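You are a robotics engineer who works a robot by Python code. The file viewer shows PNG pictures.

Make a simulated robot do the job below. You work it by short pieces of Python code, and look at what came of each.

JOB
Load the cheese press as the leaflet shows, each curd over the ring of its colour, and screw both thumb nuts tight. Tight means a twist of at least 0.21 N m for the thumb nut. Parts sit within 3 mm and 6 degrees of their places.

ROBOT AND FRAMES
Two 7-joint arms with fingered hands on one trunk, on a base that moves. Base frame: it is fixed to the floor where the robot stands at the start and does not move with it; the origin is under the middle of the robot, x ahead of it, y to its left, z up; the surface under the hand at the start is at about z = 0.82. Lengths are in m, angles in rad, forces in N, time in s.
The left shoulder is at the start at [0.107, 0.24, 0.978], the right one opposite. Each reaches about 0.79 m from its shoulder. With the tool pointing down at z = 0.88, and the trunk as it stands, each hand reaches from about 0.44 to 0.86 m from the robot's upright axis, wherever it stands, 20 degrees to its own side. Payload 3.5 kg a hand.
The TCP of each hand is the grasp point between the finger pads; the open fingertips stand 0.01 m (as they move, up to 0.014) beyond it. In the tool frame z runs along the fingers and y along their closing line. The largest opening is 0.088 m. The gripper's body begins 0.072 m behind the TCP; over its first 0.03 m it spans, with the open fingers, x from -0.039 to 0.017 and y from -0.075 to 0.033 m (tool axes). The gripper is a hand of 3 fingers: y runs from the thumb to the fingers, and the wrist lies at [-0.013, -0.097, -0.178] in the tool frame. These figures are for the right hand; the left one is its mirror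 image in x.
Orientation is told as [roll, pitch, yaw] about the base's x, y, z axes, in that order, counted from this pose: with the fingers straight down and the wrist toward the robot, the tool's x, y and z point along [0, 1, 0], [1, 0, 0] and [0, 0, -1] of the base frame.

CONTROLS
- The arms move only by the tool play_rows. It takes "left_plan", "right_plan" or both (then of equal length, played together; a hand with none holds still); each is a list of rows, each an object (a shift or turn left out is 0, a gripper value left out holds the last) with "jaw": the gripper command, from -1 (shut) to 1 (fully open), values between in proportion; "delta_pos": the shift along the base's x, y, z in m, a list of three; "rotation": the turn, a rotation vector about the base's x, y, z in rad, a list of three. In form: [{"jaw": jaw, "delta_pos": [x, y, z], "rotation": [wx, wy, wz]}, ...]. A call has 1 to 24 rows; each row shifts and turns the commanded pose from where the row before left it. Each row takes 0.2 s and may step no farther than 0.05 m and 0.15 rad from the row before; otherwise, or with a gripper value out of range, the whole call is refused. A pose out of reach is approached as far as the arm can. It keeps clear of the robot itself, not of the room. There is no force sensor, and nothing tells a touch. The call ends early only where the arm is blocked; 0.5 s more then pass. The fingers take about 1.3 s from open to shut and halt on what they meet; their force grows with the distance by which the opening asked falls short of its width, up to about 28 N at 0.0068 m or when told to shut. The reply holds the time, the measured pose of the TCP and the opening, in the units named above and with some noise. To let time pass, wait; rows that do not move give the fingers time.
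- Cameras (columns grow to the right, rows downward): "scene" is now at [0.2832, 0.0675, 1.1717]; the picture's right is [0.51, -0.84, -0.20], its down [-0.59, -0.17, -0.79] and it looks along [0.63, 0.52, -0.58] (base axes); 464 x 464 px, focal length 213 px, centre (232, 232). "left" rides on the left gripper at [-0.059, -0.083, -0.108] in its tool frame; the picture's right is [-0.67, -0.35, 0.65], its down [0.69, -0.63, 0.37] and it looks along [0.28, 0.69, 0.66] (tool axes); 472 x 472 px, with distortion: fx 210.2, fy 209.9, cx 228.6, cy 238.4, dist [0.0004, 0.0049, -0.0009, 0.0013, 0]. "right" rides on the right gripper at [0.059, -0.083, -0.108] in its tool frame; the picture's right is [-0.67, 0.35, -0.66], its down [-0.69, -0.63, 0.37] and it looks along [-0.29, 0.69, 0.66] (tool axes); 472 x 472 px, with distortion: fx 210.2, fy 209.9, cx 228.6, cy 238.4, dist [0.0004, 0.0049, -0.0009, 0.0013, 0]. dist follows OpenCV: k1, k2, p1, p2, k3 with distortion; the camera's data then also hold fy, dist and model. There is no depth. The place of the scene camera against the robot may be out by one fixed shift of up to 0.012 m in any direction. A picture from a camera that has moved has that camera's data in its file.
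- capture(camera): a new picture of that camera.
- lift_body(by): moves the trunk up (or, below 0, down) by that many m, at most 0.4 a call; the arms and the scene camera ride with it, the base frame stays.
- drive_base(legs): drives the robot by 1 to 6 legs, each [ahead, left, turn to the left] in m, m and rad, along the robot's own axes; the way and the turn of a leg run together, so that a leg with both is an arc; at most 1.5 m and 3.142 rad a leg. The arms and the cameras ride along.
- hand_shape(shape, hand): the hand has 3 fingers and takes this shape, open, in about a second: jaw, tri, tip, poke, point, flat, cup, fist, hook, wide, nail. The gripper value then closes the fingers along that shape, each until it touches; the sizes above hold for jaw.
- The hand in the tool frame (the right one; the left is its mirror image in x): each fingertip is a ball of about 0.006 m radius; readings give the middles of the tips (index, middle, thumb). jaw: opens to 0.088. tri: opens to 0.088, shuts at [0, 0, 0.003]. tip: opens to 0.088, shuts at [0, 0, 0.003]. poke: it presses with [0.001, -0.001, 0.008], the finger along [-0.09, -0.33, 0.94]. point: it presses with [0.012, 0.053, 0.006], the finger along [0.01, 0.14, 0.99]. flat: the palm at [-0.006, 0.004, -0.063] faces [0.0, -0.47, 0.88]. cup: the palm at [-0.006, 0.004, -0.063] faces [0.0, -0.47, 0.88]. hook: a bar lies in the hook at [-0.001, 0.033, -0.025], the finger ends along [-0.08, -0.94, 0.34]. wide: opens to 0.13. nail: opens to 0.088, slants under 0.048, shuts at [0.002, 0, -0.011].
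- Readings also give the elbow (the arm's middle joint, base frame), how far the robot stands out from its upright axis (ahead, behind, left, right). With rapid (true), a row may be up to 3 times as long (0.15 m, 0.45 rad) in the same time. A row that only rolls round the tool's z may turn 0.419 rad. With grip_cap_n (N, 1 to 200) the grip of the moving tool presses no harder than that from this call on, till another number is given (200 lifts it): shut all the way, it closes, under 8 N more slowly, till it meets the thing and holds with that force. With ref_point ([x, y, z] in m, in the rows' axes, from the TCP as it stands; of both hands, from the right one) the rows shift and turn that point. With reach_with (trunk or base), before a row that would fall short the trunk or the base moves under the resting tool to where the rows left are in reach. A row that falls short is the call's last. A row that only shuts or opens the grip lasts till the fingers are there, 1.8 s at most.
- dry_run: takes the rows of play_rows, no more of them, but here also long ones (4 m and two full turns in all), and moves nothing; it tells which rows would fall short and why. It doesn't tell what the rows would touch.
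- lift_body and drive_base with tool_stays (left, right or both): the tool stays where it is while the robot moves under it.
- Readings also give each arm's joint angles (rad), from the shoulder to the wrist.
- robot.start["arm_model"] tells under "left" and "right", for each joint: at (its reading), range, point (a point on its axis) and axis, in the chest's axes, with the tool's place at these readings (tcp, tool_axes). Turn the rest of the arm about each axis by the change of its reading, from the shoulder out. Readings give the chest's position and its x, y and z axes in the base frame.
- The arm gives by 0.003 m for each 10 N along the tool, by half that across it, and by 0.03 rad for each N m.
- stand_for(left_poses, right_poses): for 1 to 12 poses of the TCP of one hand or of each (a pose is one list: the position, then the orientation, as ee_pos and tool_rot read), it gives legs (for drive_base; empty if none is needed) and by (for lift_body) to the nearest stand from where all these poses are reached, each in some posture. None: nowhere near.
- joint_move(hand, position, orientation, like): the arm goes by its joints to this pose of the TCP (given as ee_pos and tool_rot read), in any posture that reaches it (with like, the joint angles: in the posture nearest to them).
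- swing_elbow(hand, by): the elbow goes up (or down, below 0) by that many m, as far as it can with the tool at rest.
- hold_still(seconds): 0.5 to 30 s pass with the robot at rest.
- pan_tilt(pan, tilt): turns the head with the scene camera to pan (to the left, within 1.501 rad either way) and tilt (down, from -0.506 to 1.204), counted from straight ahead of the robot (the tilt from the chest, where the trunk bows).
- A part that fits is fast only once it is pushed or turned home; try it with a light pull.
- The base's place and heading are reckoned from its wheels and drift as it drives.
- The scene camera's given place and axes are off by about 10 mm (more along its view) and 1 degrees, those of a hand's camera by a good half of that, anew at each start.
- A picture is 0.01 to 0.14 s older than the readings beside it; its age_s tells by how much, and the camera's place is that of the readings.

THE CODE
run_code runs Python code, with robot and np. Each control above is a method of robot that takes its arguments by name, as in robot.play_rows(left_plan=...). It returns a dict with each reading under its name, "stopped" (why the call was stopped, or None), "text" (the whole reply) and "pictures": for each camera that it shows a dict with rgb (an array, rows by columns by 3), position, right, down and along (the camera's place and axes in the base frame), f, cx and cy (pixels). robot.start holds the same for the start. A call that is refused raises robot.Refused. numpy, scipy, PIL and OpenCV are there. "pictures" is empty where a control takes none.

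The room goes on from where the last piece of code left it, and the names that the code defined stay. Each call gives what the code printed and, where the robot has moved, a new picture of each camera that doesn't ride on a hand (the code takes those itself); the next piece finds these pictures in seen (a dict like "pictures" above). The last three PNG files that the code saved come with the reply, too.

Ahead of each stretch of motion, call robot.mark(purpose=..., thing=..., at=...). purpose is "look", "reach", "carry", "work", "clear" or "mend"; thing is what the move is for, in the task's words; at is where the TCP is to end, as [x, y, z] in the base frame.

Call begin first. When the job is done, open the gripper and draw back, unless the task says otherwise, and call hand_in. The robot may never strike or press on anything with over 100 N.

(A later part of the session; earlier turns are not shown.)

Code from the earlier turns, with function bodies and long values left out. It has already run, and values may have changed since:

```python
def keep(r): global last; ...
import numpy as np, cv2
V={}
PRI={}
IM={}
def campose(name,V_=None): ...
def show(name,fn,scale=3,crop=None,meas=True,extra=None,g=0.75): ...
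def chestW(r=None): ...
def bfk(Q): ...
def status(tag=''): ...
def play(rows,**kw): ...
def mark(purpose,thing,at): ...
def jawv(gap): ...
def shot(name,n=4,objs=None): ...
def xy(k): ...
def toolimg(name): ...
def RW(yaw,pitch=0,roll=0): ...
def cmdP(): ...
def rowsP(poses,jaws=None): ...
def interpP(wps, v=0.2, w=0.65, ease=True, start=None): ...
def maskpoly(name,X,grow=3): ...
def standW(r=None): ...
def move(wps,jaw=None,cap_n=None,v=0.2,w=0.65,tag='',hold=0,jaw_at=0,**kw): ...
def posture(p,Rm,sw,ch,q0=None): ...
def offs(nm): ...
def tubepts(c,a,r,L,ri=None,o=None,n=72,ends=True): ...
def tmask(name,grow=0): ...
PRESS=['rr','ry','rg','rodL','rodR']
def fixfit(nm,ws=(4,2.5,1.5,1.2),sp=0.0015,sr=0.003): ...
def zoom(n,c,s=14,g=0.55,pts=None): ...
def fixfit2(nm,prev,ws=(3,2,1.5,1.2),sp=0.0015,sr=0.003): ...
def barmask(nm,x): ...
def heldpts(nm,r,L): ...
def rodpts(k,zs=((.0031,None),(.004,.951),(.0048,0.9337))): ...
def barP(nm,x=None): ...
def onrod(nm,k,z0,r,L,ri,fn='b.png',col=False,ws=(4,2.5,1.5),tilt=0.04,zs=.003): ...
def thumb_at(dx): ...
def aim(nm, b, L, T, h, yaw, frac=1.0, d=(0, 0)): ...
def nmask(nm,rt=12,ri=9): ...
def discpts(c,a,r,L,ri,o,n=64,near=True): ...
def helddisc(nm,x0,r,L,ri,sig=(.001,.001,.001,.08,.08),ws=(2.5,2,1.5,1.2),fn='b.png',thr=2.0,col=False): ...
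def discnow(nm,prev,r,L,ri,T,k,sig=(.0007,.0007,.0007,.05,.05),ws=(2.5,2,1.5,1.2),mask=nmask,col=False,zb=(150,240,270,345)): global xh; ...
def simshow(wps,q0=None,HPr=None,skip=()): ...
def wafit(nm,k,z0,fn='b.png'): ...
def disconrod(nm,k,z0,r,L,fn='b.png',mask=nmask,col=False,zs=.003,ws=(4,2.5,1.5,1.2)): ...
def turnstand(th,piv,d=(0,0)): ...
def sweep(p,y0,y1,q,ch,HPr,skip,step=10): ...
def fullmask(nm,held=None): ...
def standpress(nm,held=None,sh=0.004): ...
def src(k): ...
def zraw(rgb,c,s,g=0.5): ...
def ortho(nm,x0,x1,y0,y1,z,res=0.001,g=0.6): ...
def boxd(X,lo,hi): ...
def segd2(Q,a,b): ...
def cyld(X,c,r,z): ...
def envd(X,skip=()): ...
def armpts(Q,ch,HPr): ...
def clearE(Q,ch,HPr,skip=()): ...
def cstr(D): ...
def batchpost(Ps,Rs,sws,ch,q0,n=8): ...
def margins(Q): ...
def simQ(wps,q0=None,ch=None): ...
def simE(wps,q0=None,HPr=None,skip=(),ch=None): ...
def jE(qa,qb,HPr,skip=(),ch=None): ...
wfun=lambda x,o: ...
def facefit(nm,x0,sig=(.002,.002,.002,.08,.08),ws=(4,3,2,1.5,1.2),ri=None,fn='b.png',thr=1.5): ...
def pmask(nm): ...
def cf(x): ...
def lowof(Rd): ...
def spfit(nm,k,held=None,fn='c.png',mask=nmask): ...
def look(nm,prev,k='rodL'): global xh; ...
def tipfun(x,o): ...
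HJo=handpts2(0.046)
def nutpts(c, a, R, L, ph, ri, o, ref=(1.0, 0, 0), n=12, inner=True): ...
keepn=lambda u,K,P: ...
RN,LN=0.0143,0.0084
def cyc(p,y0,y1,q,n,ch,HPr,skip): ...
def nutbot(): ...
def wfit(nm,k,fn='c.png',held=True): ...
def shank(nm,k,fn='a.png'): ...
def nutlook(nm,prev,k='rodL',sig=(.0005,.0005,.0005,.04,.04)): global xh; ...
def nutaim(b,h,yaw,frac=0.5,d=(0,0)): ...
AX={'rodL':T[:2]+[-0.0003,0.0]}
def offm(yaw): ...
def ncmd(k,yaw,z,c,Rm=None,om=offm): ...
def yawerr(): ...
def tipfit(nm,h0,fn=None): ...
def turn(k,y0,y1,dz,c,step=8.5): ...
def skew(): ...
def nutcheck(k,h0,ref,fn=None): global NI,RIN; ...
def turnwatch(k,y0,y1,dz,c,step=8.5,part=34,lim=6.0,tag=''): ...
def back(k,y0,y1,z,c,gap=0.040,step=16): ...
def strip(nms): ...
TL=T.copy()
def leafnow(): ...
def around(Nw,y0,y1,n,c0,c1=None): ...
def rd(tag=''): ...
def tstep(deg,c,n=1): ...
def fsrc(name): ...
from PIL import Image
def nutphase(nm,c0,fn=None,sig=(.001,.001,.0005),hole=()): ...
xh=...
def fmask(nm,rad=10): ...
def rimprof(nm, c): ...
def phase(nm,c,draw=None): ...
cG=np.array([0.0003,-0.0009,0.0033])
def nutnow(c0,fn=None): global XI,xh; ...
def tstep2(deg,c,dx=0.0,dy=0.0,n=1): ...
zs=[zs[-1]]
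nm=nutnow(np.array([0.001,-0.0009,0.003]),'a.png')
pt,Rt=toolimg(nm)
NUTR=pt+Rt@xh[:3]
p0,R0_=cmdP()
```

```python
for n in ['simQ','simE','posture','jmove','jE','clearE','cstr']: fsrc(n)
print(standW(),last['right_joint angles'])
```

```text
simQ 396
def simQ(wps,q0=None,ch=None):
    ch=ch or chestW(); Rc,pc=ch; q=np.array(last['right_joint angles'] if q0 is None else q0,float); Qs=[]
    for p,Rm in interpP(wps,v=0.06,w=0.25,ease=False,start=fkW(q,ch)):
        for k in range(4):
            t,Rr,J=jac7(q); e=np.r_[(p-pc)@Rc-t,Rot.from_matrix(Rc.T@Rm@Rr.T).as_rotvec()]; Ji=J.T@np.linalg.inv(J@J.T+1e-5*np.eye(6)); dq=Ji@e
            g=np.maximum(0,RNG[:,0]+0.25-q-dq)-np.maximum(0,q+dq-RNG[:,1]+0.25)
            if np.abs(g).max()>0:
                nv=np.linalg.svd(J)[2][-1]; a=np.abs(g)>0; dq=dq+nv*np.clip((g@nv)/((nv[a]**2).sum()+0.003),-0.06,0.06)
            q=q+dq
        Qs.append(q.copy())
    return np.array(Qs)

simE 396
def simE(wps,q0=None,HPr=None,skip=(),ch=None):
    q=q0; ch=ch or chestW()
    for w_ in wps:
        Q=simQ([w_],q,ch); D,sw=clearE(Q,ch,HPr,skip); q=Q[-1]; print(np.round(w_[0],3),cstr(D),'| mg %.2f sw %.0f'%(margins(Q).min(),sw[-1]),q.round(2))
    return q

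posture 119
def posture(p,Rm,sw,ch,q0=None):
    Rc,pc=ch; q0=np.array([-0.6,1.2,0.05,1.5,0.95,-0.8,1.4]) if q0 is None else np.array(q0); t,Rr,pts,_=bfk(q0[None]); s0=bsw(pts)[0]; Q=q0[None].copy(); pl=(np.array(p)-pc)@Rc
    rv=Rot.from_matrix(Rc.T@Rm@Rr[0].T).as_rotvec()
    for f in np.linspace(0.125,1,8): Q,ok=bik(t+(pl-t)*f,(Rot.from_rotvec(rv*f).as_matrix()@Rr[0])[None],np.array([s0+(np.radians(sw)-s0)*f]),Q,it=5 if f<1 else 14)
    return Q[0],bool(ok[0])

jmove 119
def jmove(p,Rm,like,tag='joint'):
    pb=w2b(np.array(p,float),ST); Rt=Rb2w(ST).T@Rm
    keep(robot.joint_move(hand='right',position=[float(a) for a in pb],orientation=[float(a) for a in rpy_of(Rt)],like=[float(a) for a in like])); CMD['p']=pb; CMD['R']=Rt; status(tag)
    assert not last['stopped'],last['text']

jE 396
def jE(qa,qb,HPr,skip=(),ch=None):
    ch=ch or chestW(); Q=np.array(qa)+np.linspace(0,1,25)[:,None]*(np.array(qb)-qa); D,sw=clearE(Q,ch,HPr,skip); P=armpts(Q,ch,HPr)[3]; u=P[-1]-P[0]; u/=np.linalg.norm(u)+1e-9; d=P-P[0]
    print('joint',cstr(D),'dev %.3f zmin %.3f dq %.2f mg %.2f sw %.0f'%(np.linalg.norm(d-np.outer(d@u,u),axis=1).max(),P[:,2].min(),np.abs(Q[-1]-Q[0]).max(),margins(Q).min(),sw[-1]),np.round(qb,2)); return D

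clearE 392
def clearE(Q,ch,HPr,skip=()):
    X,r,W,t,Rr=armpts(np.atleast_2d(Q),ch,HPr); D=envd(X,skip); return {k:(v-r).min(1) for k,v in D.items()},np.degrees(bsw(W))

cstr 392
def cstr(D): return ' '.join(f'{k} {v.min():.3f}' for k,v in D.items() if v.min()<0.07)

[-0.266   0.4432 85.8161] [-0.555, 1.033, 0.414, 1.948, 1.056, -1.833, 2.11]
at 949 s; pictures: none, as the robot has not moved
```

```python
ch=chestW(); qn=np.array(last['right_joint angles'])
up=(p0+[0,0,0.035],R0_); qup=simQ([up])[-1]
for YL in (60,75,90):
  pl,Rl=ncmd('rodL',YL,0.9705,np.array([-0.0015,-0.0008,0.003]))
  for sw in (50,60,70,80,90,100):
    q,ok=posture(pl+[0,0,0.04],Rl,sw,ch,q0=[0.68,1.32,-0.91,0.9,2.17,-0.78,-0.35])
    if not ok: print(YL,sw,'no'); continue
    Q=simQ([(pl,Rl)]+around(pl+Rl@cG,YL,0,8,cG),q); D,s_=clearE(Q,ch,HJo,('rodL',)); print(YL,sw,'turn:',cstr(D),'mg %.2f'%margins(Q).min(),'sw',s_[[0,-1]].round(),Q[-1].round(2),end='  ||  '); jE(qup,q,HJo,())
```

```text
60 50 turn: leaf 0.029 press 0.025 mg 0.51 sw [48. 43.] [ 1.36  1.17 -2.06  1.02  1.69 -1.14  2.18]  ||  joint leaf -0.036 gus 0.016 press 0.010 rodL 0.011 rodR 0.011 table 0.047 dev 0.207 zmin 0.899 dq 2.43 mg 0.51 sw 49 [ 1.32  1.48 -1.94  1.24  1.69 -0.45  0.79]
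60 60 turn: leaf 0.029 press 0.025 mg 0.81 sw [58. 60.] [ 1.16  1.21 -1.65  1.03  1.53 -1.31  2.19]  ||  joint leaf -0.030 gus 0.034 press 0.010 rodL 0.010 rodR 0.011 table 0.066 dev 0.164 zmin 0.916 dq 2.05 mg 0.51 sw 59 [ 1.08  1.5  -1.57  1.24  1.6  -0.58  0.81]
60 70 turn: leaf 0.029 press 0.025 mg 0.83 sw [69. 75.] [ 0.97  1.2  -1.26  1.02  1.39 -1.46  2.17]  ||  joint leaf -0.030 gus 0.053 press 0.005 rodL 0.003 rodR 0.012 dev 0.127 zmin 0.930 dq 1.68 mg 0.51 sw 69 [ 0.84  1.48 -1.19  1.24  1.53 -0.71  0.81]
60 80 turn: leaf 0.029 press 0.025 mg 0.86 sw [79. 88.] [ 0.82  1.14 -0.94  1.02  1.26 -1.58  2.14]  ||  joint leaf -0.011 press 0.001 rodL -0.001 rodR 0.015 dev 0.098 zmin 0.942 dq 1.36 mg 0.51 sw 79 [ 0.65  1.43 -0.87  1.23  1.47 -0.83  0.79]
60 90 turn: leaf 0.029 press 0.025 mg 0.91 sw [ 89. 101.] [ 0.72  1.07 -0.68  1.01  1.13 -1.68  2.09]  ||  joint leaf 0.009 press -0.001 rodL -0.004 rodR 0.018 dev 0.075 zmin 0.952 dq 1.38 mg 0.51 sw 89 [ 0.52  1.36 -0.61  1.23  1.41 -0.95  0.77]
60 100 turn: leaf 0.029 press 0.025 mg 0.97 sw [ 99. 112.] [ 0.66  0.99 -0.46  1.01  1.   -1.74  2.03]  ||  joint leaf 0.024 press 0.008 rodL -0.000 rodR 0.019 dev 0.057 zmin 0.960 dq 1.41 mg 0.51 sw 99 [ 0.44  1.27 -0.4   1.22  1.34 -1.06  0.74]
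75 50 turn: leaf 0.028 press 0.025 mg 0.22 sw [48. 32.] [ 1.46  1.12 -2.31  1.02  1.81 -1.02  2.16]  ||  joint leaf -0.030 gus 0.003 press 0.012 rodL 0.018 rodR 0.008 table 0.041 dev 0.230 zmin 0.898 dq 2.37 mg 0.51 sw 49 [ 1.26  1.49 -1.89  1.15  2.29 -0.42 -0.05]
75 60 turn: leaf 0.028 press 0.025 mg 0.65 sw [58. 49.] [ 1.29  1.19 -1.92  1.03  1.63 -1.2   2.19]  ||  joint leaf -0.030 gus 0.035 press 0.007 rodL 0.016 rodR 0.008 table 0.057 dev 0.184 zmin 0.911 dq 2.05 mg 0.51 sw 59 [ 1.04  1.5  -1.52  1.15  2.07 -0.52  0.11]
75 70 turn: leaf 0.028 press 0.025 mg 0.82 sw [69. 70.] [ 1.03  1.21 -1.39  1.03  1.44 -1.42  2.18]  ||  joint leaf -0.030 gus 0.069 press 0.004 rodL 0.013 rodR 0.009 dev 0.145 zmin 0.924 dq 1.96 mg 0.51 sw 69 [ 0.82  1.48 -1.17  1.15  1.91 -0.64  0.19]
75 80 turn: leaf 0.028 press 0.025 mg 0.85 sw [79. 84.] [ 0.86  1.16 -1.03  1.02  1.3  -1.55  2.15]  ||  joint leaf -0.012 press 0.003 rodL 0.005 rodR 0.012 dev 0.113 zmin 0.935 dq 1.91 mg 0.51 sw 79 [ 0.64  1.42 -0.86  1.14  1.79 -0.76  0.24]
75 90 turn: leaf 0.028 press 0.025 mg 0.89 sw [89. 97.] [ 0.74  1.09 -0.75  1.02  1.17 -1.65  2.11]  ||  joint leaf 0.008 press -0.002 rodL 0.001 rodR 0.015 dev 0.088 zmin 0.945 dq 1.89 mg 0.51 sw 89 [ 0.52  1.35 -0.61  1.14  1.68 -0.88  0.27]
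75 100 turn: leaf 0.028 press 0.025 mg 0.95 sw [ 99. 109.] [ 0.67  1.01 -0.51  1.01  1.03 -1.73  2.05]  ||  joint leaf 0.023 press -0.001 rodL -0.003 rodR 0.016 dev 0.068 zmin 0.954 dq 1.88 mg 0.51 sw 99 [ 0.45  1.27 -0.39  1.13  1.59 -0.99  0.27]
90 50 turn: leaf 0.028 press 0.025 mg 0.16 sw [54. 32.] [ 1.46  1.12 -2.31  1.02  1.81 -1.02  2.16]  ||  joint leaf -0.030 gus 0.005 press 0.007 rodL 0.025 rodR 0.004 table 0.037 dev 0.239 zmin 0.897 dq 2.84 mg 0.05 sw 49 [ 1.2   1.45 -1.83  1.01  2.82 -0.59 -0.68]
90 60 turn: leaf 0.028 press 0.025 mg 0.21 sw [59. 32.] [ 1.46  1.12 -2.31  1.02  1.81 -1.02  2.16]  ||  joint leaf -0.030 gus 0.026 press 0.008 rodL 0.021 rodR 0.004 table 0.048 dev 0.199 zmin 0.906 dq 2.67 mg 0.30 sw 59 [ 1.01  1.46 -1.5   1.01  2.56 -0.66 -0.52]
90 70 turn: leaf 0.028 press 0.025 mg 0.49 sw [69. 54.] [ 1.23  1.21 -1.79  1.03  1.58 -1.25  2.19]  ||  joint leaf -0.028 gus 0.055 press 0.005 rodL 0.018 rodR 0.006 table 0.060 dev 0.162 zmin 0.916 dq 2.54 mg 0.51 sw 69 [ 0.83  1.44 -1.18  1.01  2.35 -0.74 -0.39]
90 80 turn: leaf 0.028 press 0.025 mg 0.69 sw [79. 73.] [ 0.98  1.2  -1.3   1.03  1.4  -1.45  2.18]  ||  joint leaf -0.011 press 0.002 rodL 0.015 rodR 0.008 dev 0.131 zmin 0.926 dq 2.45 mg 0.51 sw 79 [ 0.69  1.4  -0.9   1.    2.17 -0.83 -0.3 ]
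90 90 turn: leaf 0.028 press 0.025 mg 0.84 sw [89. 88.] [ 0.82  1.15 -0.95  1.03  1.27 -1.58  2.14]  ||  joint leaf 0.007 press -0.004 rodL 0.008 rodR 0.011 dev 0.104 zmin 0.936 dq 2.39 mg 0.51 sw 89 [ 0.58  1.33 -0.65  1.    2.03 -0.93 -0.24]
90 100 turn: leaf 0.028 press 0.025 mg 0.88 sw [ 99. 101.] [ 0.72  1.07 -0.68  1.02  1.13 -1.68  2.09]  ||  joint leaf 0.023 press -0.007 rodL 0.004 rodR 0.013 dev 0.082 zmin 0.945 dq 2.34 mg 0.51 sw 99 [ 0.51  1.26 -0.44  0.99  1.9  -1.03 -0.19]
at 949 s; pictures: none, as the robot has not moved
```

```python
YL=75; cH=np.array([-0.0008,-0.0008,0.003])
pl,Rl=ncmd('rodL',YL,0.9705,cH); hov=pl+[0,0,0.045]
wps=[(p0+[0,0,0.028],R0_),(np.r_[p0[:2]+[0,0.03],1.022],RW(6)),(np.r_[pl[:2]-[0,0.035],1.025],RW(YL-8)),(hov,Rl)]
Q=simQ(interpP(wps)); D,sw=clearE(Q,chestW(),HJo,('rodR',)); print(cstr(D),sw[-1]); assert D['leaf'].min()>0.03
mark('reach','thumb nut',pl)
move(wps,v=0.2,w=0.7,tag='hover')
qa=np.array(last['right_joint angles']); qb,ok=posture(hov,Rl,90,chestW(),q0=qa); Rc,pc=chestW()
ea=bfk(qa[None])[2][0]; eb=bfk(qb[None])[2][0]; print(ok,qb.round(2),((eb-ea)@Rc.T).round(3),last['right_elbow']); print(cstr(clearE(qa,chestW(),HJo)[0]))
```

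```text
leaf 0.039 press 0.039 rodL 0.034 120.77368665843196
hover t 952.3 tcp [0.3704 0.8986 1.0163] yaw 74.9 err mm [-2.   0.4  0.8] mrad [6. 5. 2.] gap 0.0405 q [ 0.39  1.1  -0.02  1.14  1.42 -1.24  0.27] sw 120 clr 0.044 
True [ 0.52  1.37 -0.59  1.15  1.69 -0.89  0.28] [[ 0.     0.     0.   ]
 [-0.     0.002  0.001]
 [ 0.007 -0.001  0.025]
 [ 0.022 -0.006  0.067]
 [ 0.017 -0.005  0.053]
 [-0.002 -0.001 -0.003]
 [-0.002 -0.001 -0.003]] [0.5031, 0.5725, 1.1768]
leaf 0.041 rodL 0.039
at 952 s; pictures: scene
```

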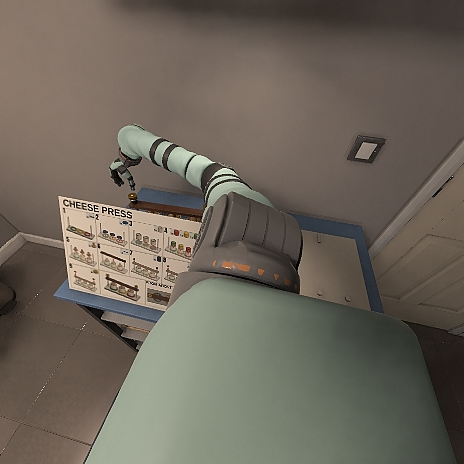

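```python
keep(robot.swing_elbow(hand='right',by=0.065)); status('swung'); print(last['text'][:300] if last['stopped'] else '')
nm='X35'; XI=36; shot(nm,n=6,objs=PRESS)
for i in range(6): V[f'i{nm}_{i}']=0.0; PRI[f'i{nm}_{i}']=(0.0,0.002 if i<3 else 0.004)
fullmask(nm); fixfit(nm,ws=(6,4,2.5,1.5,1.2),sp=0.003,sr=0.006); print(offs(nm))
show(nm,'b.png',scale=3,crop=(0,100,330,440),extra=rodpts('rodL',((.0031,0.9762),(.0144,.9717),(.0098,.9356))))
```

```text
swung t 953.5 tcp [0.3706 0.9002 1.0163] yaw 74.9 err mm [-1.8  2.   0.8] mrad [6. 3. 2.] gap 0.0405 q [ 0.49  1.34 -0.5   1.14  1.66 -0.94  0.28] sw 93 clr 0.076 

{'X35': (79, 0.38)}
(array([-0.0011,  0.0026,  0.0036]), array([-0.0083,  0.0052,  0.0054]))
at 953 s; pictures: scene, b.png
```

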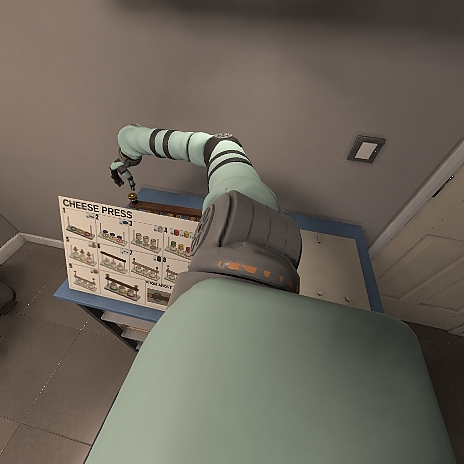

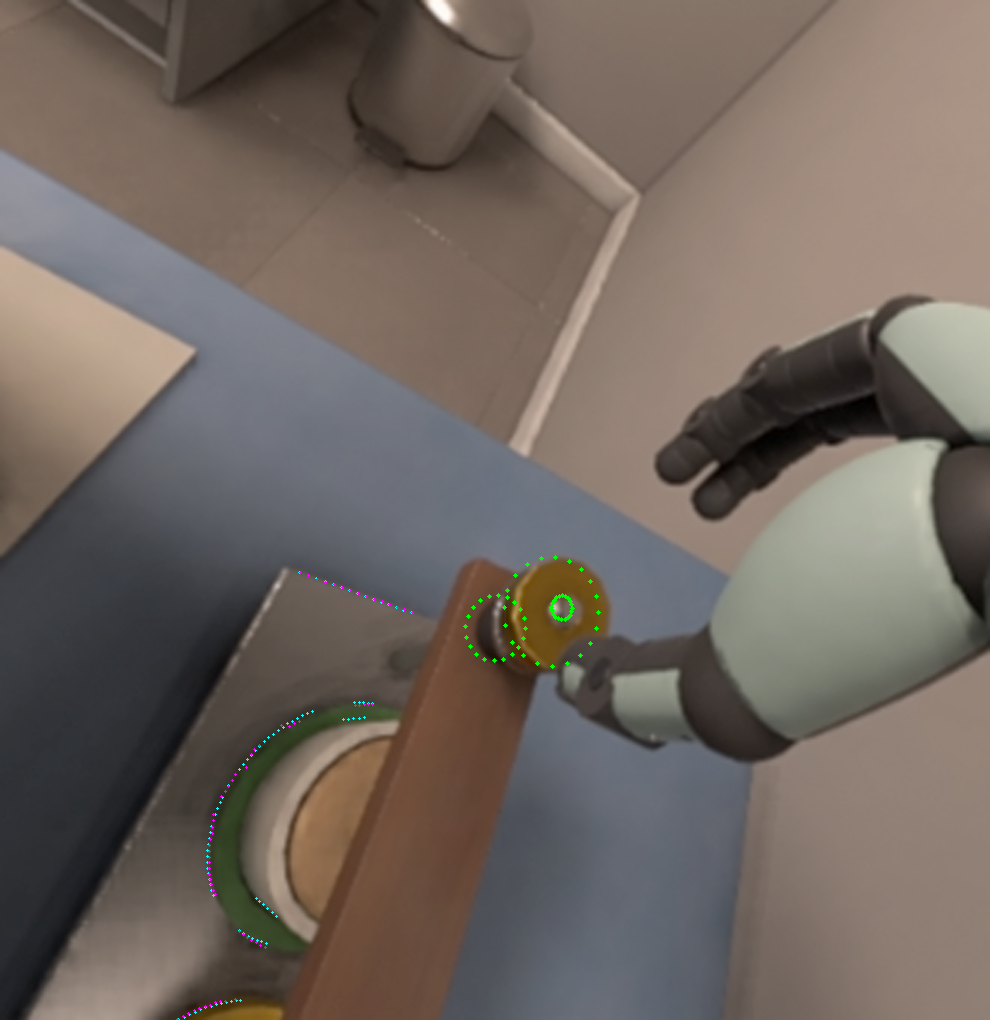

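```python
for i in range(6): V[f'i{nm}_{i}']=0.0
tmask(nm); xh=helddisc(nm,np.array([-0.003,-0.001,0.048,0,0]),RN,LN,None,sig=(.004,.004,.0012,.01,.01),ws=(5,3,2,1.5,1.2),col=True,fn='a.png')
pt,Rt=toolimg(nm); print(pt,pt+Rt@xh[:3],cmdP()[0],cmdP()[0]+cmdP()[1]@xh[:3])
```

```text
fit [-0.0053 -0.0023  0.049   0.0047  0.0051] sd [0.0003 0.0004 0.0009 0.0094 0.0095] n 75 res 0.31
  tool mm [-5.3 -2.3 49. ] tilt [0.3 0.3]
[0.3723 0.8985 1.016 ] [0.3765 0.8946 0.967 ] [0.3724 0.8982 1.0155] [0.3769 0.8946 0.9665]
at 953 s; pictures: a.png
```

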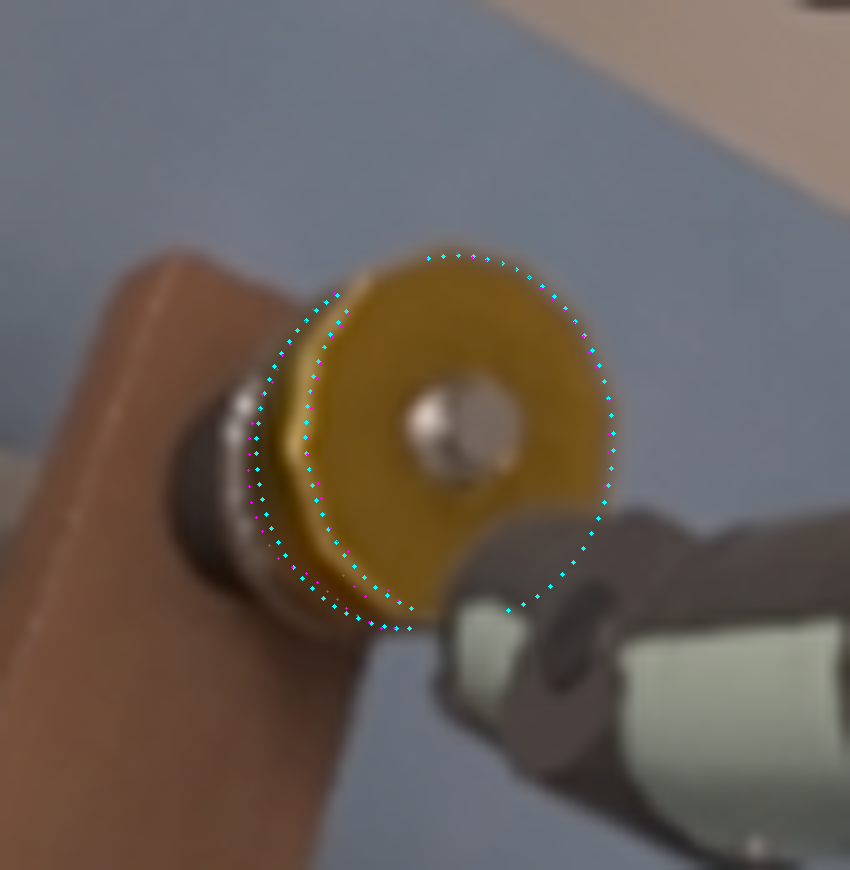

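```python
p0,R0_=cmdP(); Nw=p0+R0_@xh[:3]; Nw[2]=0.967; pg=Nw-R0_@cH
Q=simQ([(pg,R0_)]+around(Nw,YL,0,8,cH)); D,sw=clearE(Q,chestW(),HJo,('rodL',)); print(cstr(D),sw[[0,-1]])
mark('reach','thumb nut',pg)
play(rowsP([(pg+[0,0,h_],R0_) for h_ in (0.035,0.018,0.006,0)])); l_open,e_open=rd('open')
def nutnow(c0,fn=None):
    global XI,xh
    import io,contextlib
    nm=f'X{XI}'; XI+=1; shot(nm,n=6,objs=PRESS)
    for i in range(6): V[f'i{nm}_{i}']=0.0
    fmask(nm)
    with contextlib.redirect_stdout(io.StringIO()): xh=helddisc(nm,np.r_[c0,0,0],RN,LN,None,sig=(.002,.002,.0007,.005,.005),ws=(3,2,1.5,1.2),col=True,fn=fn)
    print('   ',nm,'c',(xh[:3]*1000).round(1),{k:tuple(float(a) for a in v[:2]) for k,v in phase(nm,xh[:3]).items()}); return nm
nm=nutnow(cH,'a.png'); Image.fromarray(zoom(nm,(175,235,275,335),9,0.6)).save('b.png')
```

```text
leaf 0.033 press 0.024 [ 93.1429 101.5701]
open yaw 75.0 lag -2.2 skew -2.4 err(tool) [-0.5  0.4 -2.1] gap 0.0405 [[5.5, 27.4, 4.1], [-9.8, 26.9, 3.8], [0.3, -28.1, 3.5]]
    X36 c [ 1.8 -0.7  3.3] {'t': (25.2, 0.15), 'b': (26.2, 0.5), 'f': (26.9, 0.18)}
at 955 s; pictures: scene, a.png, b.png
```

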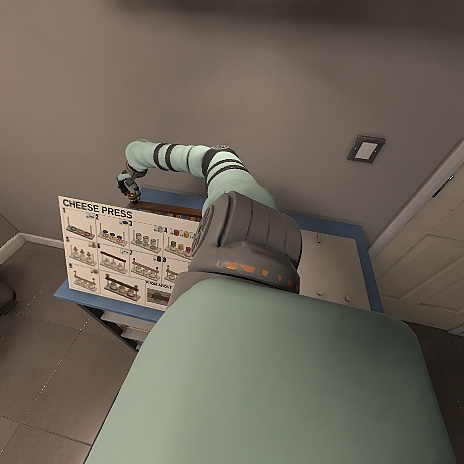

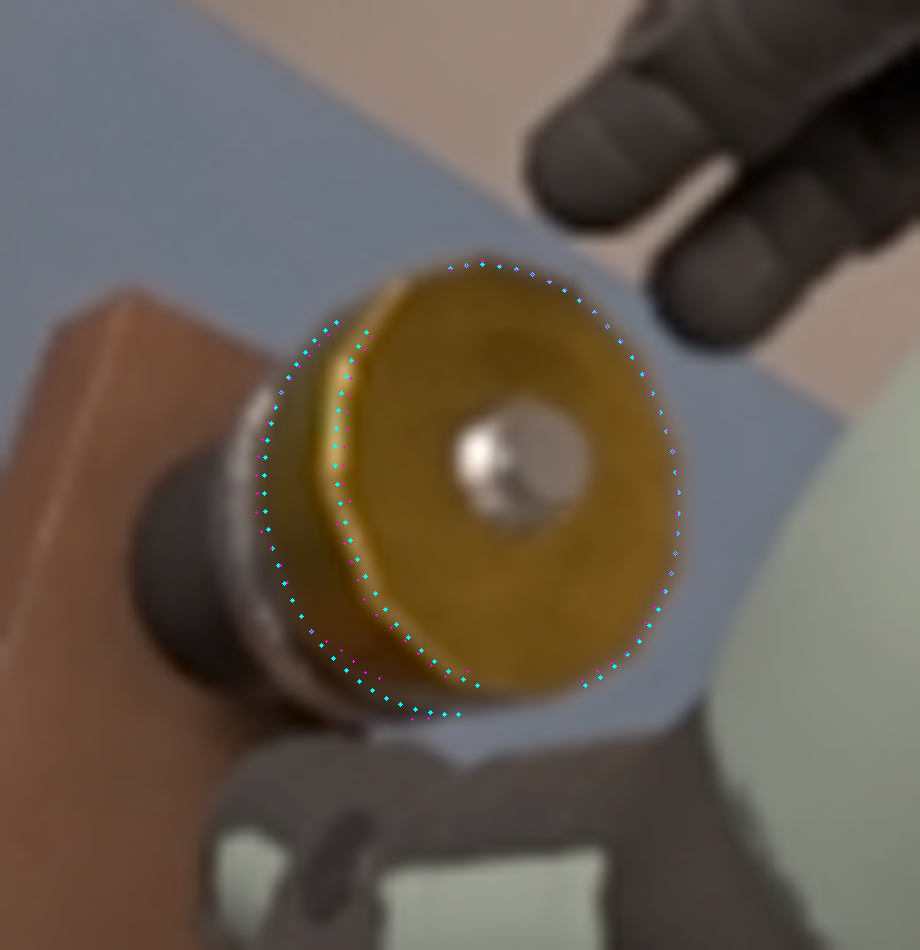

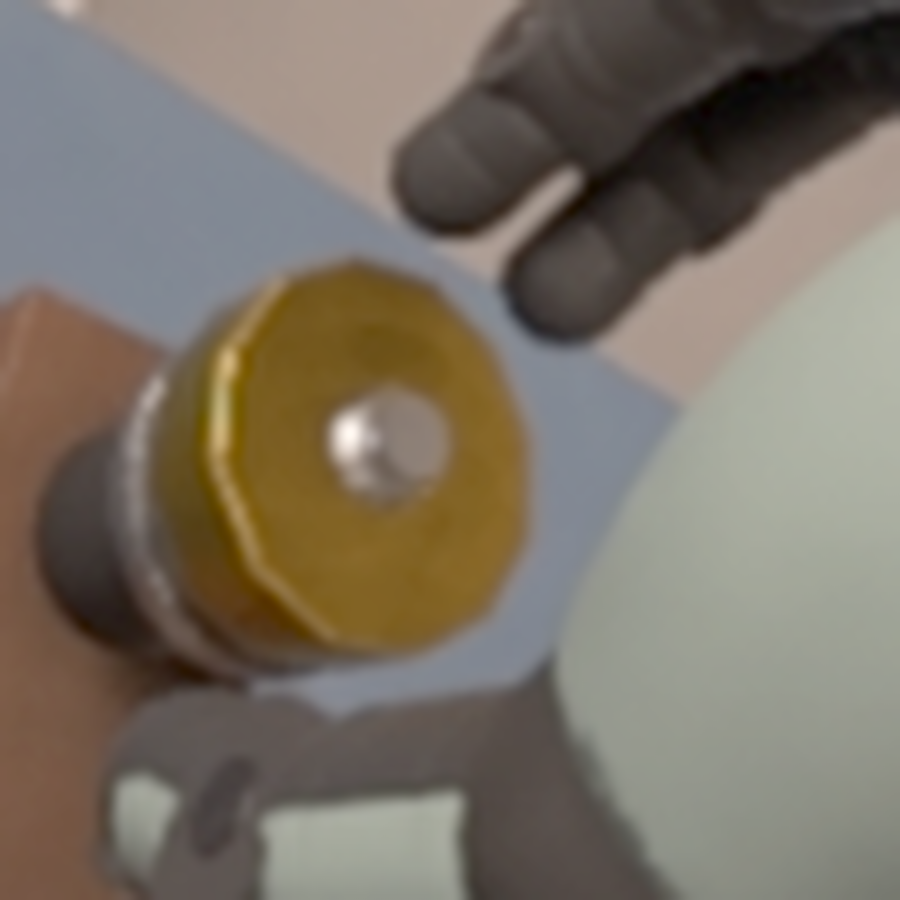

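```python
import io,contextlib
def tiph(nm,c,h0,fn=None):
    global xh
    xs=xh.copy(); xh=np.r_[c,0,0]; m=IM[nm]['mask']
    with contextlib.redirect_stdout(io.StringIO()): h=tipfit(nm,h0,fn)
    xh=xs; IM[nm]['mask']=m; return round(h*1000,2)
print('left',[tiph('X36',xh[:3],h0,'a.png') for h0 in (0.002,0.004,0.003)],'right',[tiph('X34',np.array([1,-.3,3.1])*1e-3,h0,'c.png') for h0 in (0.003,0.005,0.004)])
mark('work','thumb nut',cmdP()[0])
cG=np.array([-0.0004,-0.0008,0.0033]); p0,R0_=cmdP(); Nw=p0+R0_@xh[:3]
play(rowsP([(Nw-R0_@cG,R0_)])+[dict(jaw=float(jawv(0.017)))]); l0,e0=rd('set'); nm=nutnow(np.array([-0.0015,-0.0008,0.0033])); zs=[nm]
yc=75.
for i in range(3):
    play(rowsP(around(Nw+np.r_[offm(75)-offm(yc),0],yc,yc-12,2,cG))); yc-=12; l,e=rd('step'); nm=nutnow(xh[:3]); zs.append(nm)
    if l>5 or abs(skew()+2)>4 or np.linalg.norm((e-e0)[:2])>2.3 or xh[0]<-0.0033: break
Image.fromarray(np.hstack([zoom(n_,(190,250,250,320),7,0.6) for n_ in zs])).save('b.png')
```

```text
left [np.float64(2.81), np.float64(4.3), np.float64(4.3)] right [np.float64(4.79), np.float64(4.81), np.float64(4.8)]
set yaw 75.0 lag -2.2 skew 0.2 err(tool) [-0.9 -1.  -0.9] gap 0.0221 [[7.0, 16.3, 3.3], [-9.2, 15.7, 2.2], [-1.3, -17.8, 1.6]]
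    X37 c [-0.2  1.9  3.3] {'b': (26.6, 0.46), 'f': (25.4, 0.23)}
step yaw 63.0 lag 3.2 skew -1.6 err(tool) [ 2.3 -1.7 -0.1] gap 0.0217 [[5.9, 16.1, 2.9], [-8.7, 16.2, 1.9], [0.2, -17.1, 2.2]]
    X38 c [-1.8 -0.4  3. ] {'b': (24.0, 0.23), 'f': (22.1, 0.28)}
at 957 s; pictures: scene, a.png, c.png, b.png
```

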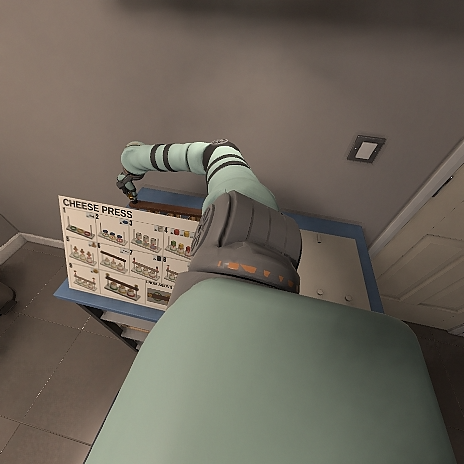

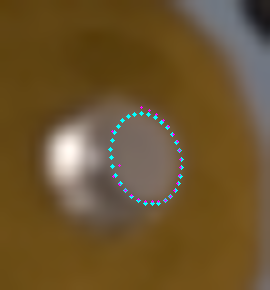

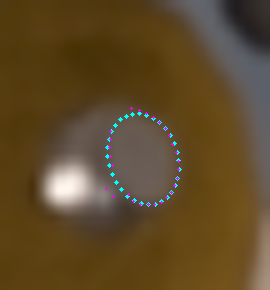

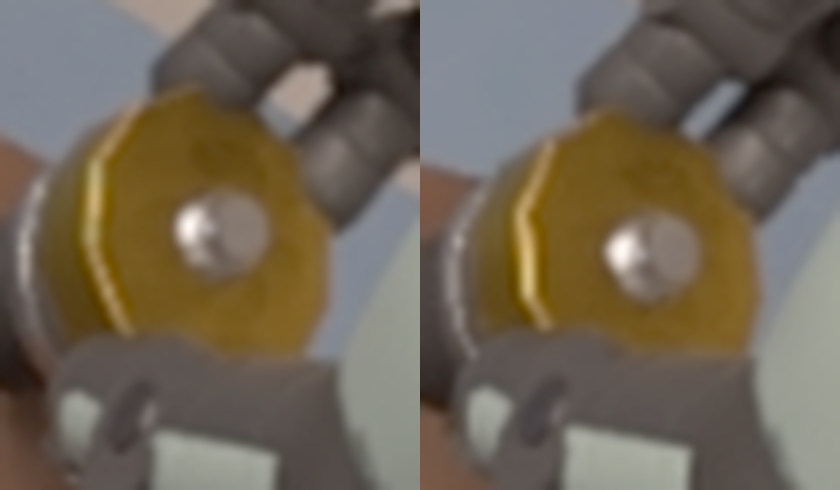

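```python
play([dict(jaw=float(jawv(0.038)))]+rowsP(around(Nw+np.r_[offm(75)-offm(yc),0],yc,38,4,cG))); yc=38.; l_open,e_open=rd('open'); nm=nutnow(cG,'a.png'); print(leafnow())
fullmask(nm); maskpoly(nm,tubepts(np.r_[xy('rodL'),0.966],[0,0,1.],0.018,0.012,None,campose(nm)[0])[0],3); fixfit(nm,ws=(6,4,2.5,1.5,1.2),sp=0.004,sr=0.01); print(offs(nm)); show(nm,'b.png',scale=3,crop=(0,100,330,440))
```

```text
open yaw 38.0 lag -2.5 skew -0.8 err(tool) [ 1.8 -0.1 -1.5] gap 0.0384 [[6.1, 22.8, 3.5], [-8.9, 25.7, 2.6], [-0.6, -25.7, 1.6]]
    X39 c [-0.4 -1.8  2.6] {'t': (23.1, 0.13), 'b': (24.6, 0.32), 'f': (25.2, 0.18)}
(np.float64(0.032826647118986946), np.float64(90.667328888968))
{'X39': (113, 0.56)}
(array([ 0.0007, -0.002 ,  0.001 ]), array([ 0.0197,  0.0105, -0.014 ]))
at 960 s; pictures: scene, a.png, b.png
```

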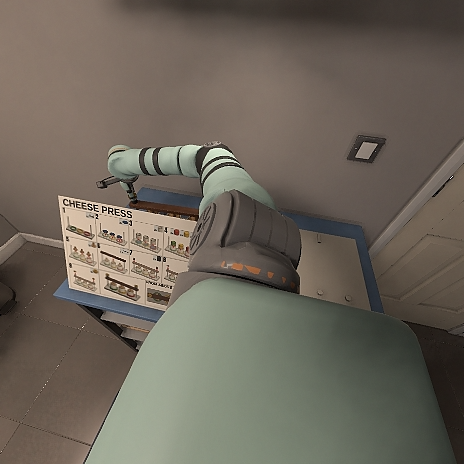

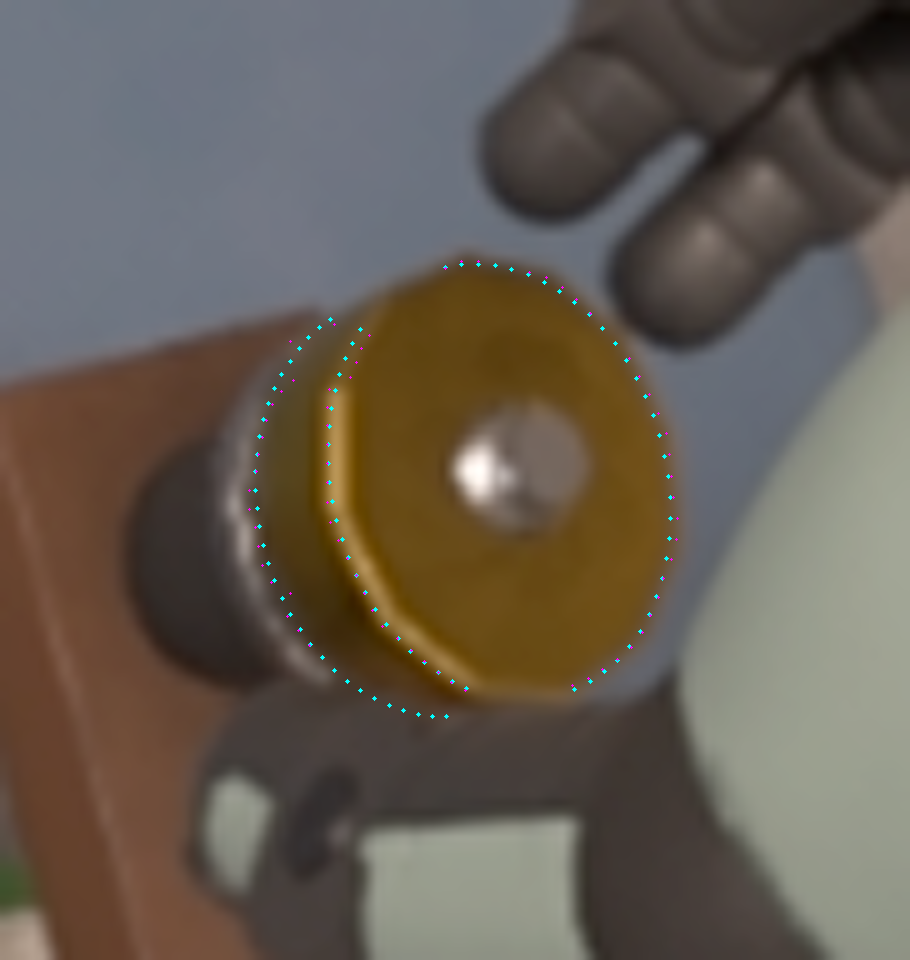

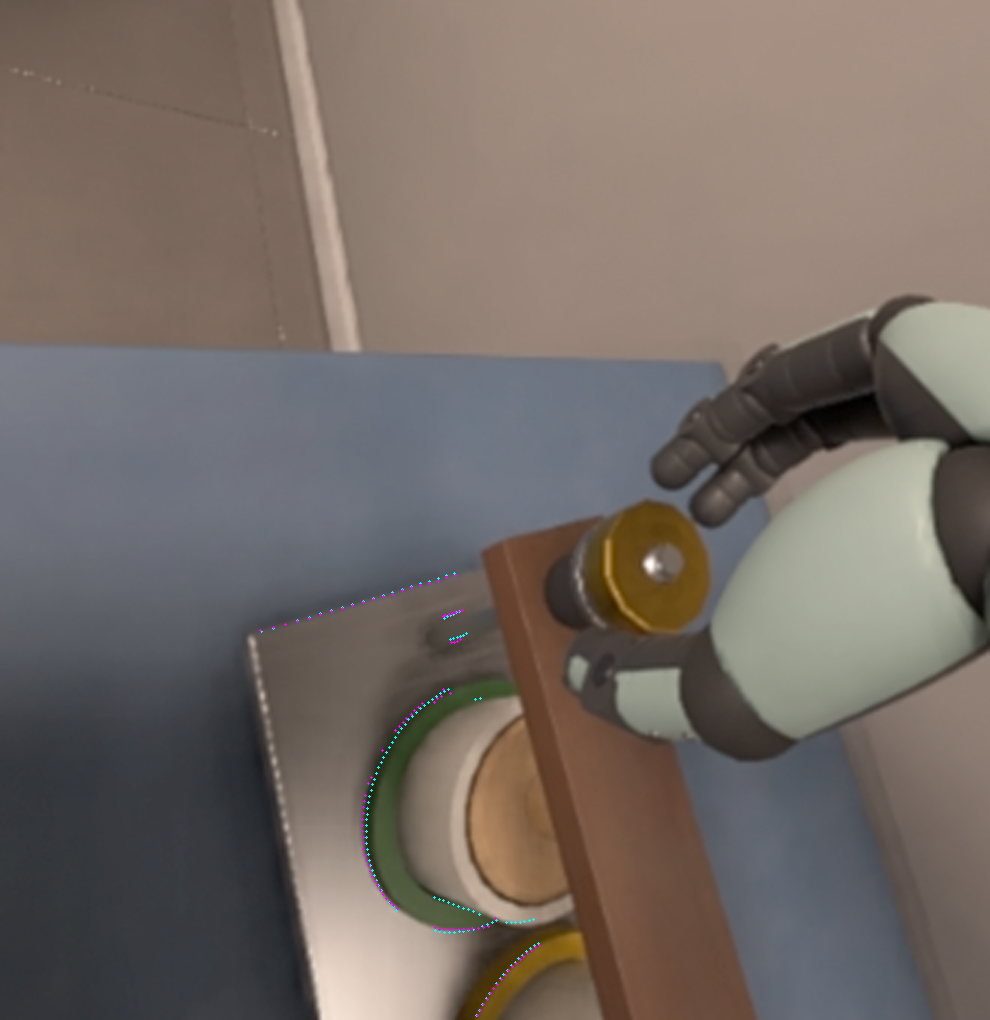

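```python
cG=np.array([-0.0002,-0.0008,0.003]); p0,R0_=cmdP(); Nw=p0+R0_@xh[:3]; Y0_=yc
play(rowsP([(Nw-R0_@cG,R0_)])+[dict(jaw=float(jawv(0.017)))]); l0,e0=rd('set'); nm=nutnow(np.array([-0.0015,-0.0008,0.003])); zs=[nm]
for i in range(4):
    play(rowsP(around(Nw+np.r_[offm(Y0_)-offm(yc),0],yc,yc-5,1,cG))); yc-=5; l,e=rd('step'); nm=nutnow(xh[:3]); zs.append(nm)
    if l>14 or abs(skew()+2)>5 or xh[0]<-0.0036: break
Image.fromarray(np.hstack([zoom(n_,(190,250,250,320),6,0.6) for n_ in zs])).save('b.png')
```

```text
set yaw 38.0 lag 1.5 skew -0.8 err(tool) [-0.4 -1.  -0.1] gap 0.0214 [[5.0, 16.6, 3.0], [-9.7, 15.9, 3.2], [-1.6, -17.7, 2.4]]
    X40 c [-0.4 -0.1  3. ] {'b': (19.9, 0.27), 'f': (20.1, 0.19)}
step yaw 33.0 lag -0.2 skew 0.1 err(tool) [-0.4 -1.  -0.5] gap 0.0212 [[6.2, 16.5, 3.0], [-9.3, 17.7, 3.3], [-1.6, -17.7, 2.4]]
    X41 c [-0.5 -0.6  2.9] {'b': (15.4, 0.28), 'f': (19.3, 0.23)}
step yaw 28.0 lag -1.9 skew 0.4 err(tool) [-0.2 -0.9 -0.4] gap 0.0212 [[6.4, 15.9, 2.6], [-9.7, 16.1, 3.0], [-2.1, -16.6, 2.3]]
    X42 c [-0.5 -0.6  2.8] {'b': (12.5, 0.18), 'f': (16.8, 0.14)}
step yaw 23.0 lag -0.7 skew 0.4 err(tool) [-0.3 -0.8 -0.4] gap 0.0203 [[6.4, 15.9, 2.6], [-9.7, 16.1, 3.0], [-2.1, -16.6, 2.3]]
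    X43 c [ 0.1 -0.7  2.6] {'b': (11.7, 0.23), 'f': (15.8, 0.19)}
step yaw 18.0 lag 6.6 skew 0.1 err(tool) [-0.3  1.  -0.2] gap 0.0211 [[6.4, 15.9, 2.6], [-8.6, 16.0, 2.6], [-1.2, -18.5, 1.5]]
    X44 c [ 0.9 -0.6  2.4] {'t': (12.4, 0.24), 'b': (6.3, 0.27), 'f': (7.5, 0.23)}
at 964 s; pictures: scene, b.png
```

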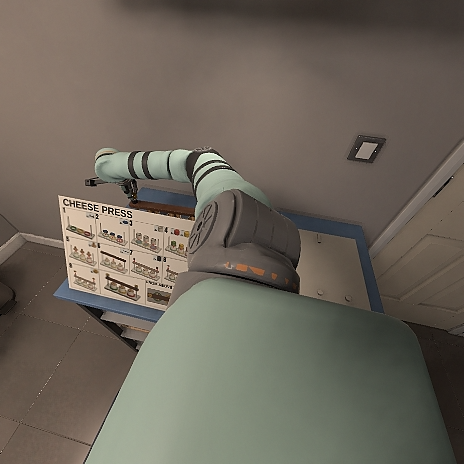

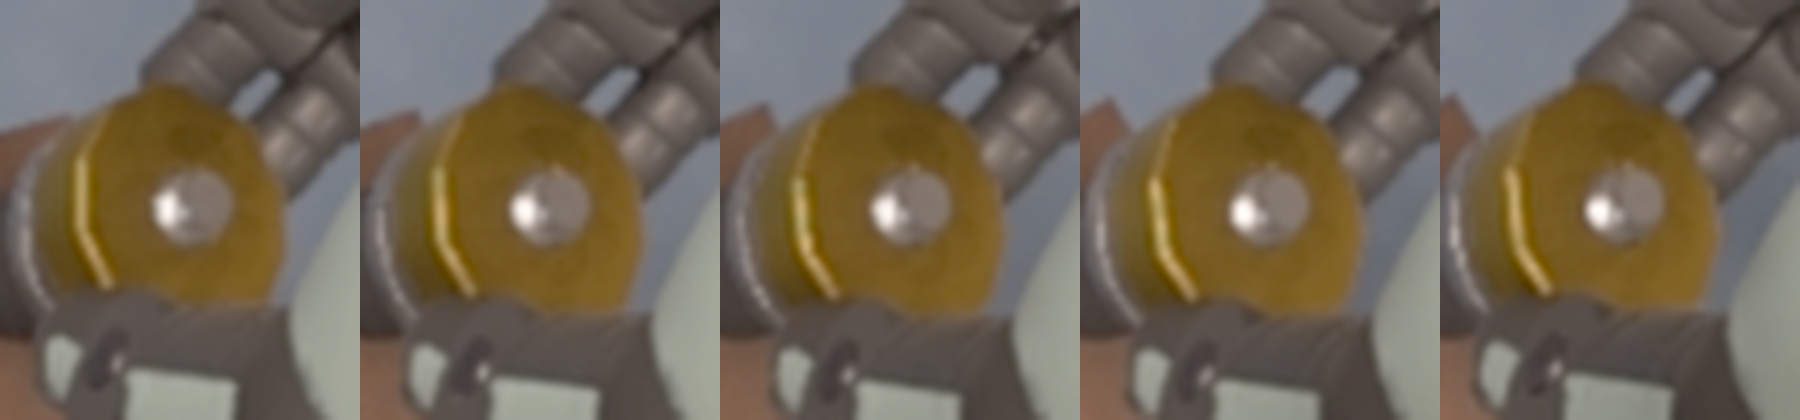

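```python
zs=[zs[-1]]; Nw=Nw+cmdP()[1]@np.array([0.0006,0,0])
for i in range(3):
    play(rowsP(around(Nw+np.r_[offm(Y0_)-offm(yc),0],yc,yc-7,1,cG))); yc-=7; l,e=rd('step'); nm=nutnow(xh[:3]); zs.append(nm); print('    leaf %.3f sw %.0f'%leafnow())
    if l>14 or abs(skew()+2)>5 or xh[0]<-0.0036 or leafnow()[0]<0.02: break
Image.fromarray(np.hstack([zoom(n_,(190,250,250,320),6,0.6) for n_ in zs])).save('b.png')
```

```text
step yaw 11.0 lag 1.8 skew -2.4 err(tool) [-0.2  0.9 -0.5] gap 0.02 [[5.6, 16.9, 2.4], [-8.6, 16.0, 2.6], [0.9, -17.9, 2.4]]
    X45 c [ 0.9 -0.8  2.2] {'t': (10.4, 0.49), 'b': (29.9, 0.32), 'f': (29.2, 0.18)}
    leaf 0.041 sw 97
step yaw 4.0 lag 6.0 skew -3.2 err(tool) [ 0.1  0.8 -0.5] gap 0.0202 [[5.6, 16.9, 2.4], [-10.2, 15.8, 2.6], [0.9, -17.9, 2.4]]
    X46 c [ 1.1 -0.7  2.3] {'b': (27.5, 0.27), 'f': (24.5, 0.25)}
    leaf 0.048 sw 99
step yaw -3.0 lag 1.1 skew -3.2 err(tool) [ 0.7  0.6 -0.3] gap 0.0204 [[5.6, 16.9, 2.4], [-10.2, 15.8, 2.6], [0.9, -17.9, 2.4]]
    X47 c [ 0.7 -0.8  2.1] {'b': (16.7, 0.29), 'f': (16.8, 0.26)}
    leaf 0.051 sw 101
at 966 s; pictures: scene, b.png
```

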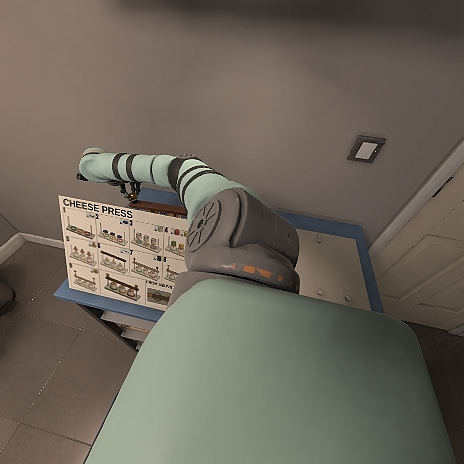

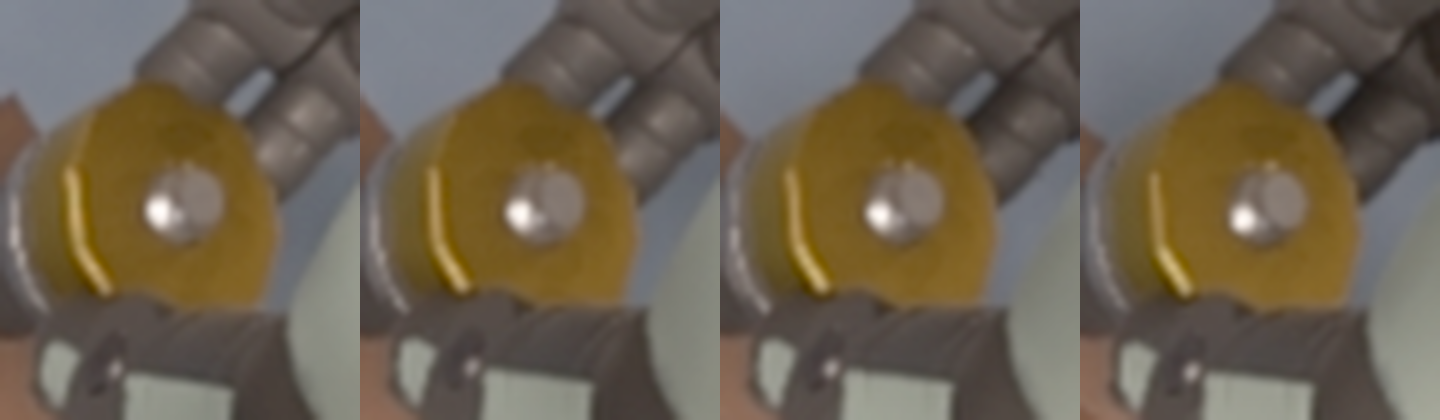

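```python
def regrip(y1,cg,gap=0.038):
    global Nw,yc,Y0_,l_open,e_open,l0,e0
    play([dict(jaw=float(jawv(gap)))]); l_open,e_open=rd('open')
    n=int(np.ceil((y1-yc)/8.4)); ps=around(Nw+np.r_[offm(Y0_)-offm(yc),0],yc,y1,n,cg); Q=simQ(ps); D,sw=clearE(Q,chestW(),HJo,('rodL','rodR')); assert min(D['leaf'].min(),D['wall'].min())>0.018,cstr(D)
    play(rowsP(ps)); yc=Y0_=float(y1); rd('back'); nm=nutnow(cg); p0,R0_=cmdP(); Nw=p0+R0_@xh[:3]; d=xh[:3]-cg
    rows=rowsP([(Nw-R0_@cg,R0_)]); 
    if np.linalg.norm(d)<0.0015: rows[0]['jaw']=float(jawv(0.017))
    else: rows.append(dict(jaw=float(jawv(0.017))))
    play(rows+[dict(delta_pos=[0,0,0])]*(len(rows)==1)); l0,e0=rd('set'); return nutnow(xh[:3])
def stroke(y1,step,cg,lim=14):
    global yc
    out=[]
    while yc>y1+0.5:
        s=min(step,yc-y1); play(rowsP(around(Nw+np.r_[offm(Y0_)-offm(yc),0],yc,yc-s,int(np.ceil(s/8.4)),cg))); yc-=s; l,e=rd('step'); out.append(nutnow(xh[:3]))
        if l>lim or abs(skew()+2)>5 or xh[0]<-0.0036 or xh[0]>0.003 or leafnow()[0]<0.02: print('stop'); break
    return out
cG=np.array([0.0,-0.0008,0.003])
zs=[regrip(38,cG)]; zs+=stroke(-4,8.4,cG)
Image.fromarray(np.hstack([zoom(n_,(190,250,250,320),5,0.6) for n_ in zs])).save('b.png')
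```

```text
open yaw -3.0 lag -2.9 skew -3.3 err(tool) [ 1.4 -0.4 -1.5] gap 0.0368 [[5.0, 23.8, 3.2], [-10.8, 25.4, 3.6], [0.4, -26.1, 3.1]]
back yaw 38.0 lag 0.5 skew -3.3 err(tool) [-0.2  0.1 -0.7] gap 0.0371 [[5.0, 23.8, 3.2], [-10.8, 25.4, 3.6], [0.4, -26.1, 3.1]]
    X48 c [ 1.2 -0.4  2.6] {'t': (24.3, 0.13), 'b': (23.7, 0.26), 'f': (20.5, 0.11)}
set yaw 38.0 lag -3.5 skew -1.6 err(tool) [ 2.  -0.1 -1. ] gap 0.0231 [[4.9, 16.2, 3.1], [-8.9, 17.4, 3.2], [-0.4, -20.1, 3.0]]
    X49 c [-0.3 -1.3  2.3] {'b': (26.7, 0.2), 'f': (25.3, 0.19)}
step yaw 29.6 lag -0.9 skew -0.5 err(tool) [ 4.3 -0.3 -0.5] gap 0.019 [[5.6, 13.8, 1.9], [-9.4, 16.4, 2.7], [-1.4, -17.5, 2.5]]
    X50 c [-1.1 -0.2  1.8] {'b': (24.6, 0.45), 'f': (28.8, 0.32)}
step yaw 21.2 lag 5.7 skew 0.0 err(tool) [ 3.2 -0.2 -1.1] gap 0.0197 [[6.2, 14.3, 2.4], [-8.9, 17.4, 4.6], [-1.4, -17.6, 1.5]]
    X51 c [-2.4 -2.4  1.7] {'b': (5.8, 0.15), 'f': (17.9, 0.19)}
step yaw 12.8 lag -0.6 skew -1.6 err(tool) [ 3.1 -0.6 -0.8] gap 0.0198 [[4.9, 14.2, 2.5], [-8.9, 17.4, 4.6], [-0.4, -17.5, 2.4]]
    X52 c [-2.1 -1.9  1.5] {'b': (4.8, 0.17), 'f': (6.1, 0.21)}
step yaw 4.4 lag 3.0 skew -1.2 err(tool) [ 3.  -1.  -0.2] gap 0.0213 [[5.3, 15.4, 2.8], [-8.5, 16.4, 3.1], [-0.4, -17.5, 2.4]]
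    X53 c [-1.8 -0.4  1.6] {'b': (2.1, 0.31), 'f': (3.6, 0.24)}
step yaw -4.0 lag 6.6 skew -1.8 err(tool) [ 3.2 -1.1 -0.3] gap 0.0201 [[5.3, 15.4, 2.8], [-9.7, 17.2, 3.1], [-0.4, -17.5, 2.4]]
    X54 c [-1.4  0.1  1.7] {'b': (27.1, 0.2), 'f': (27.6, 0.08)}
at 973 s; pictures: scene, b.png
```

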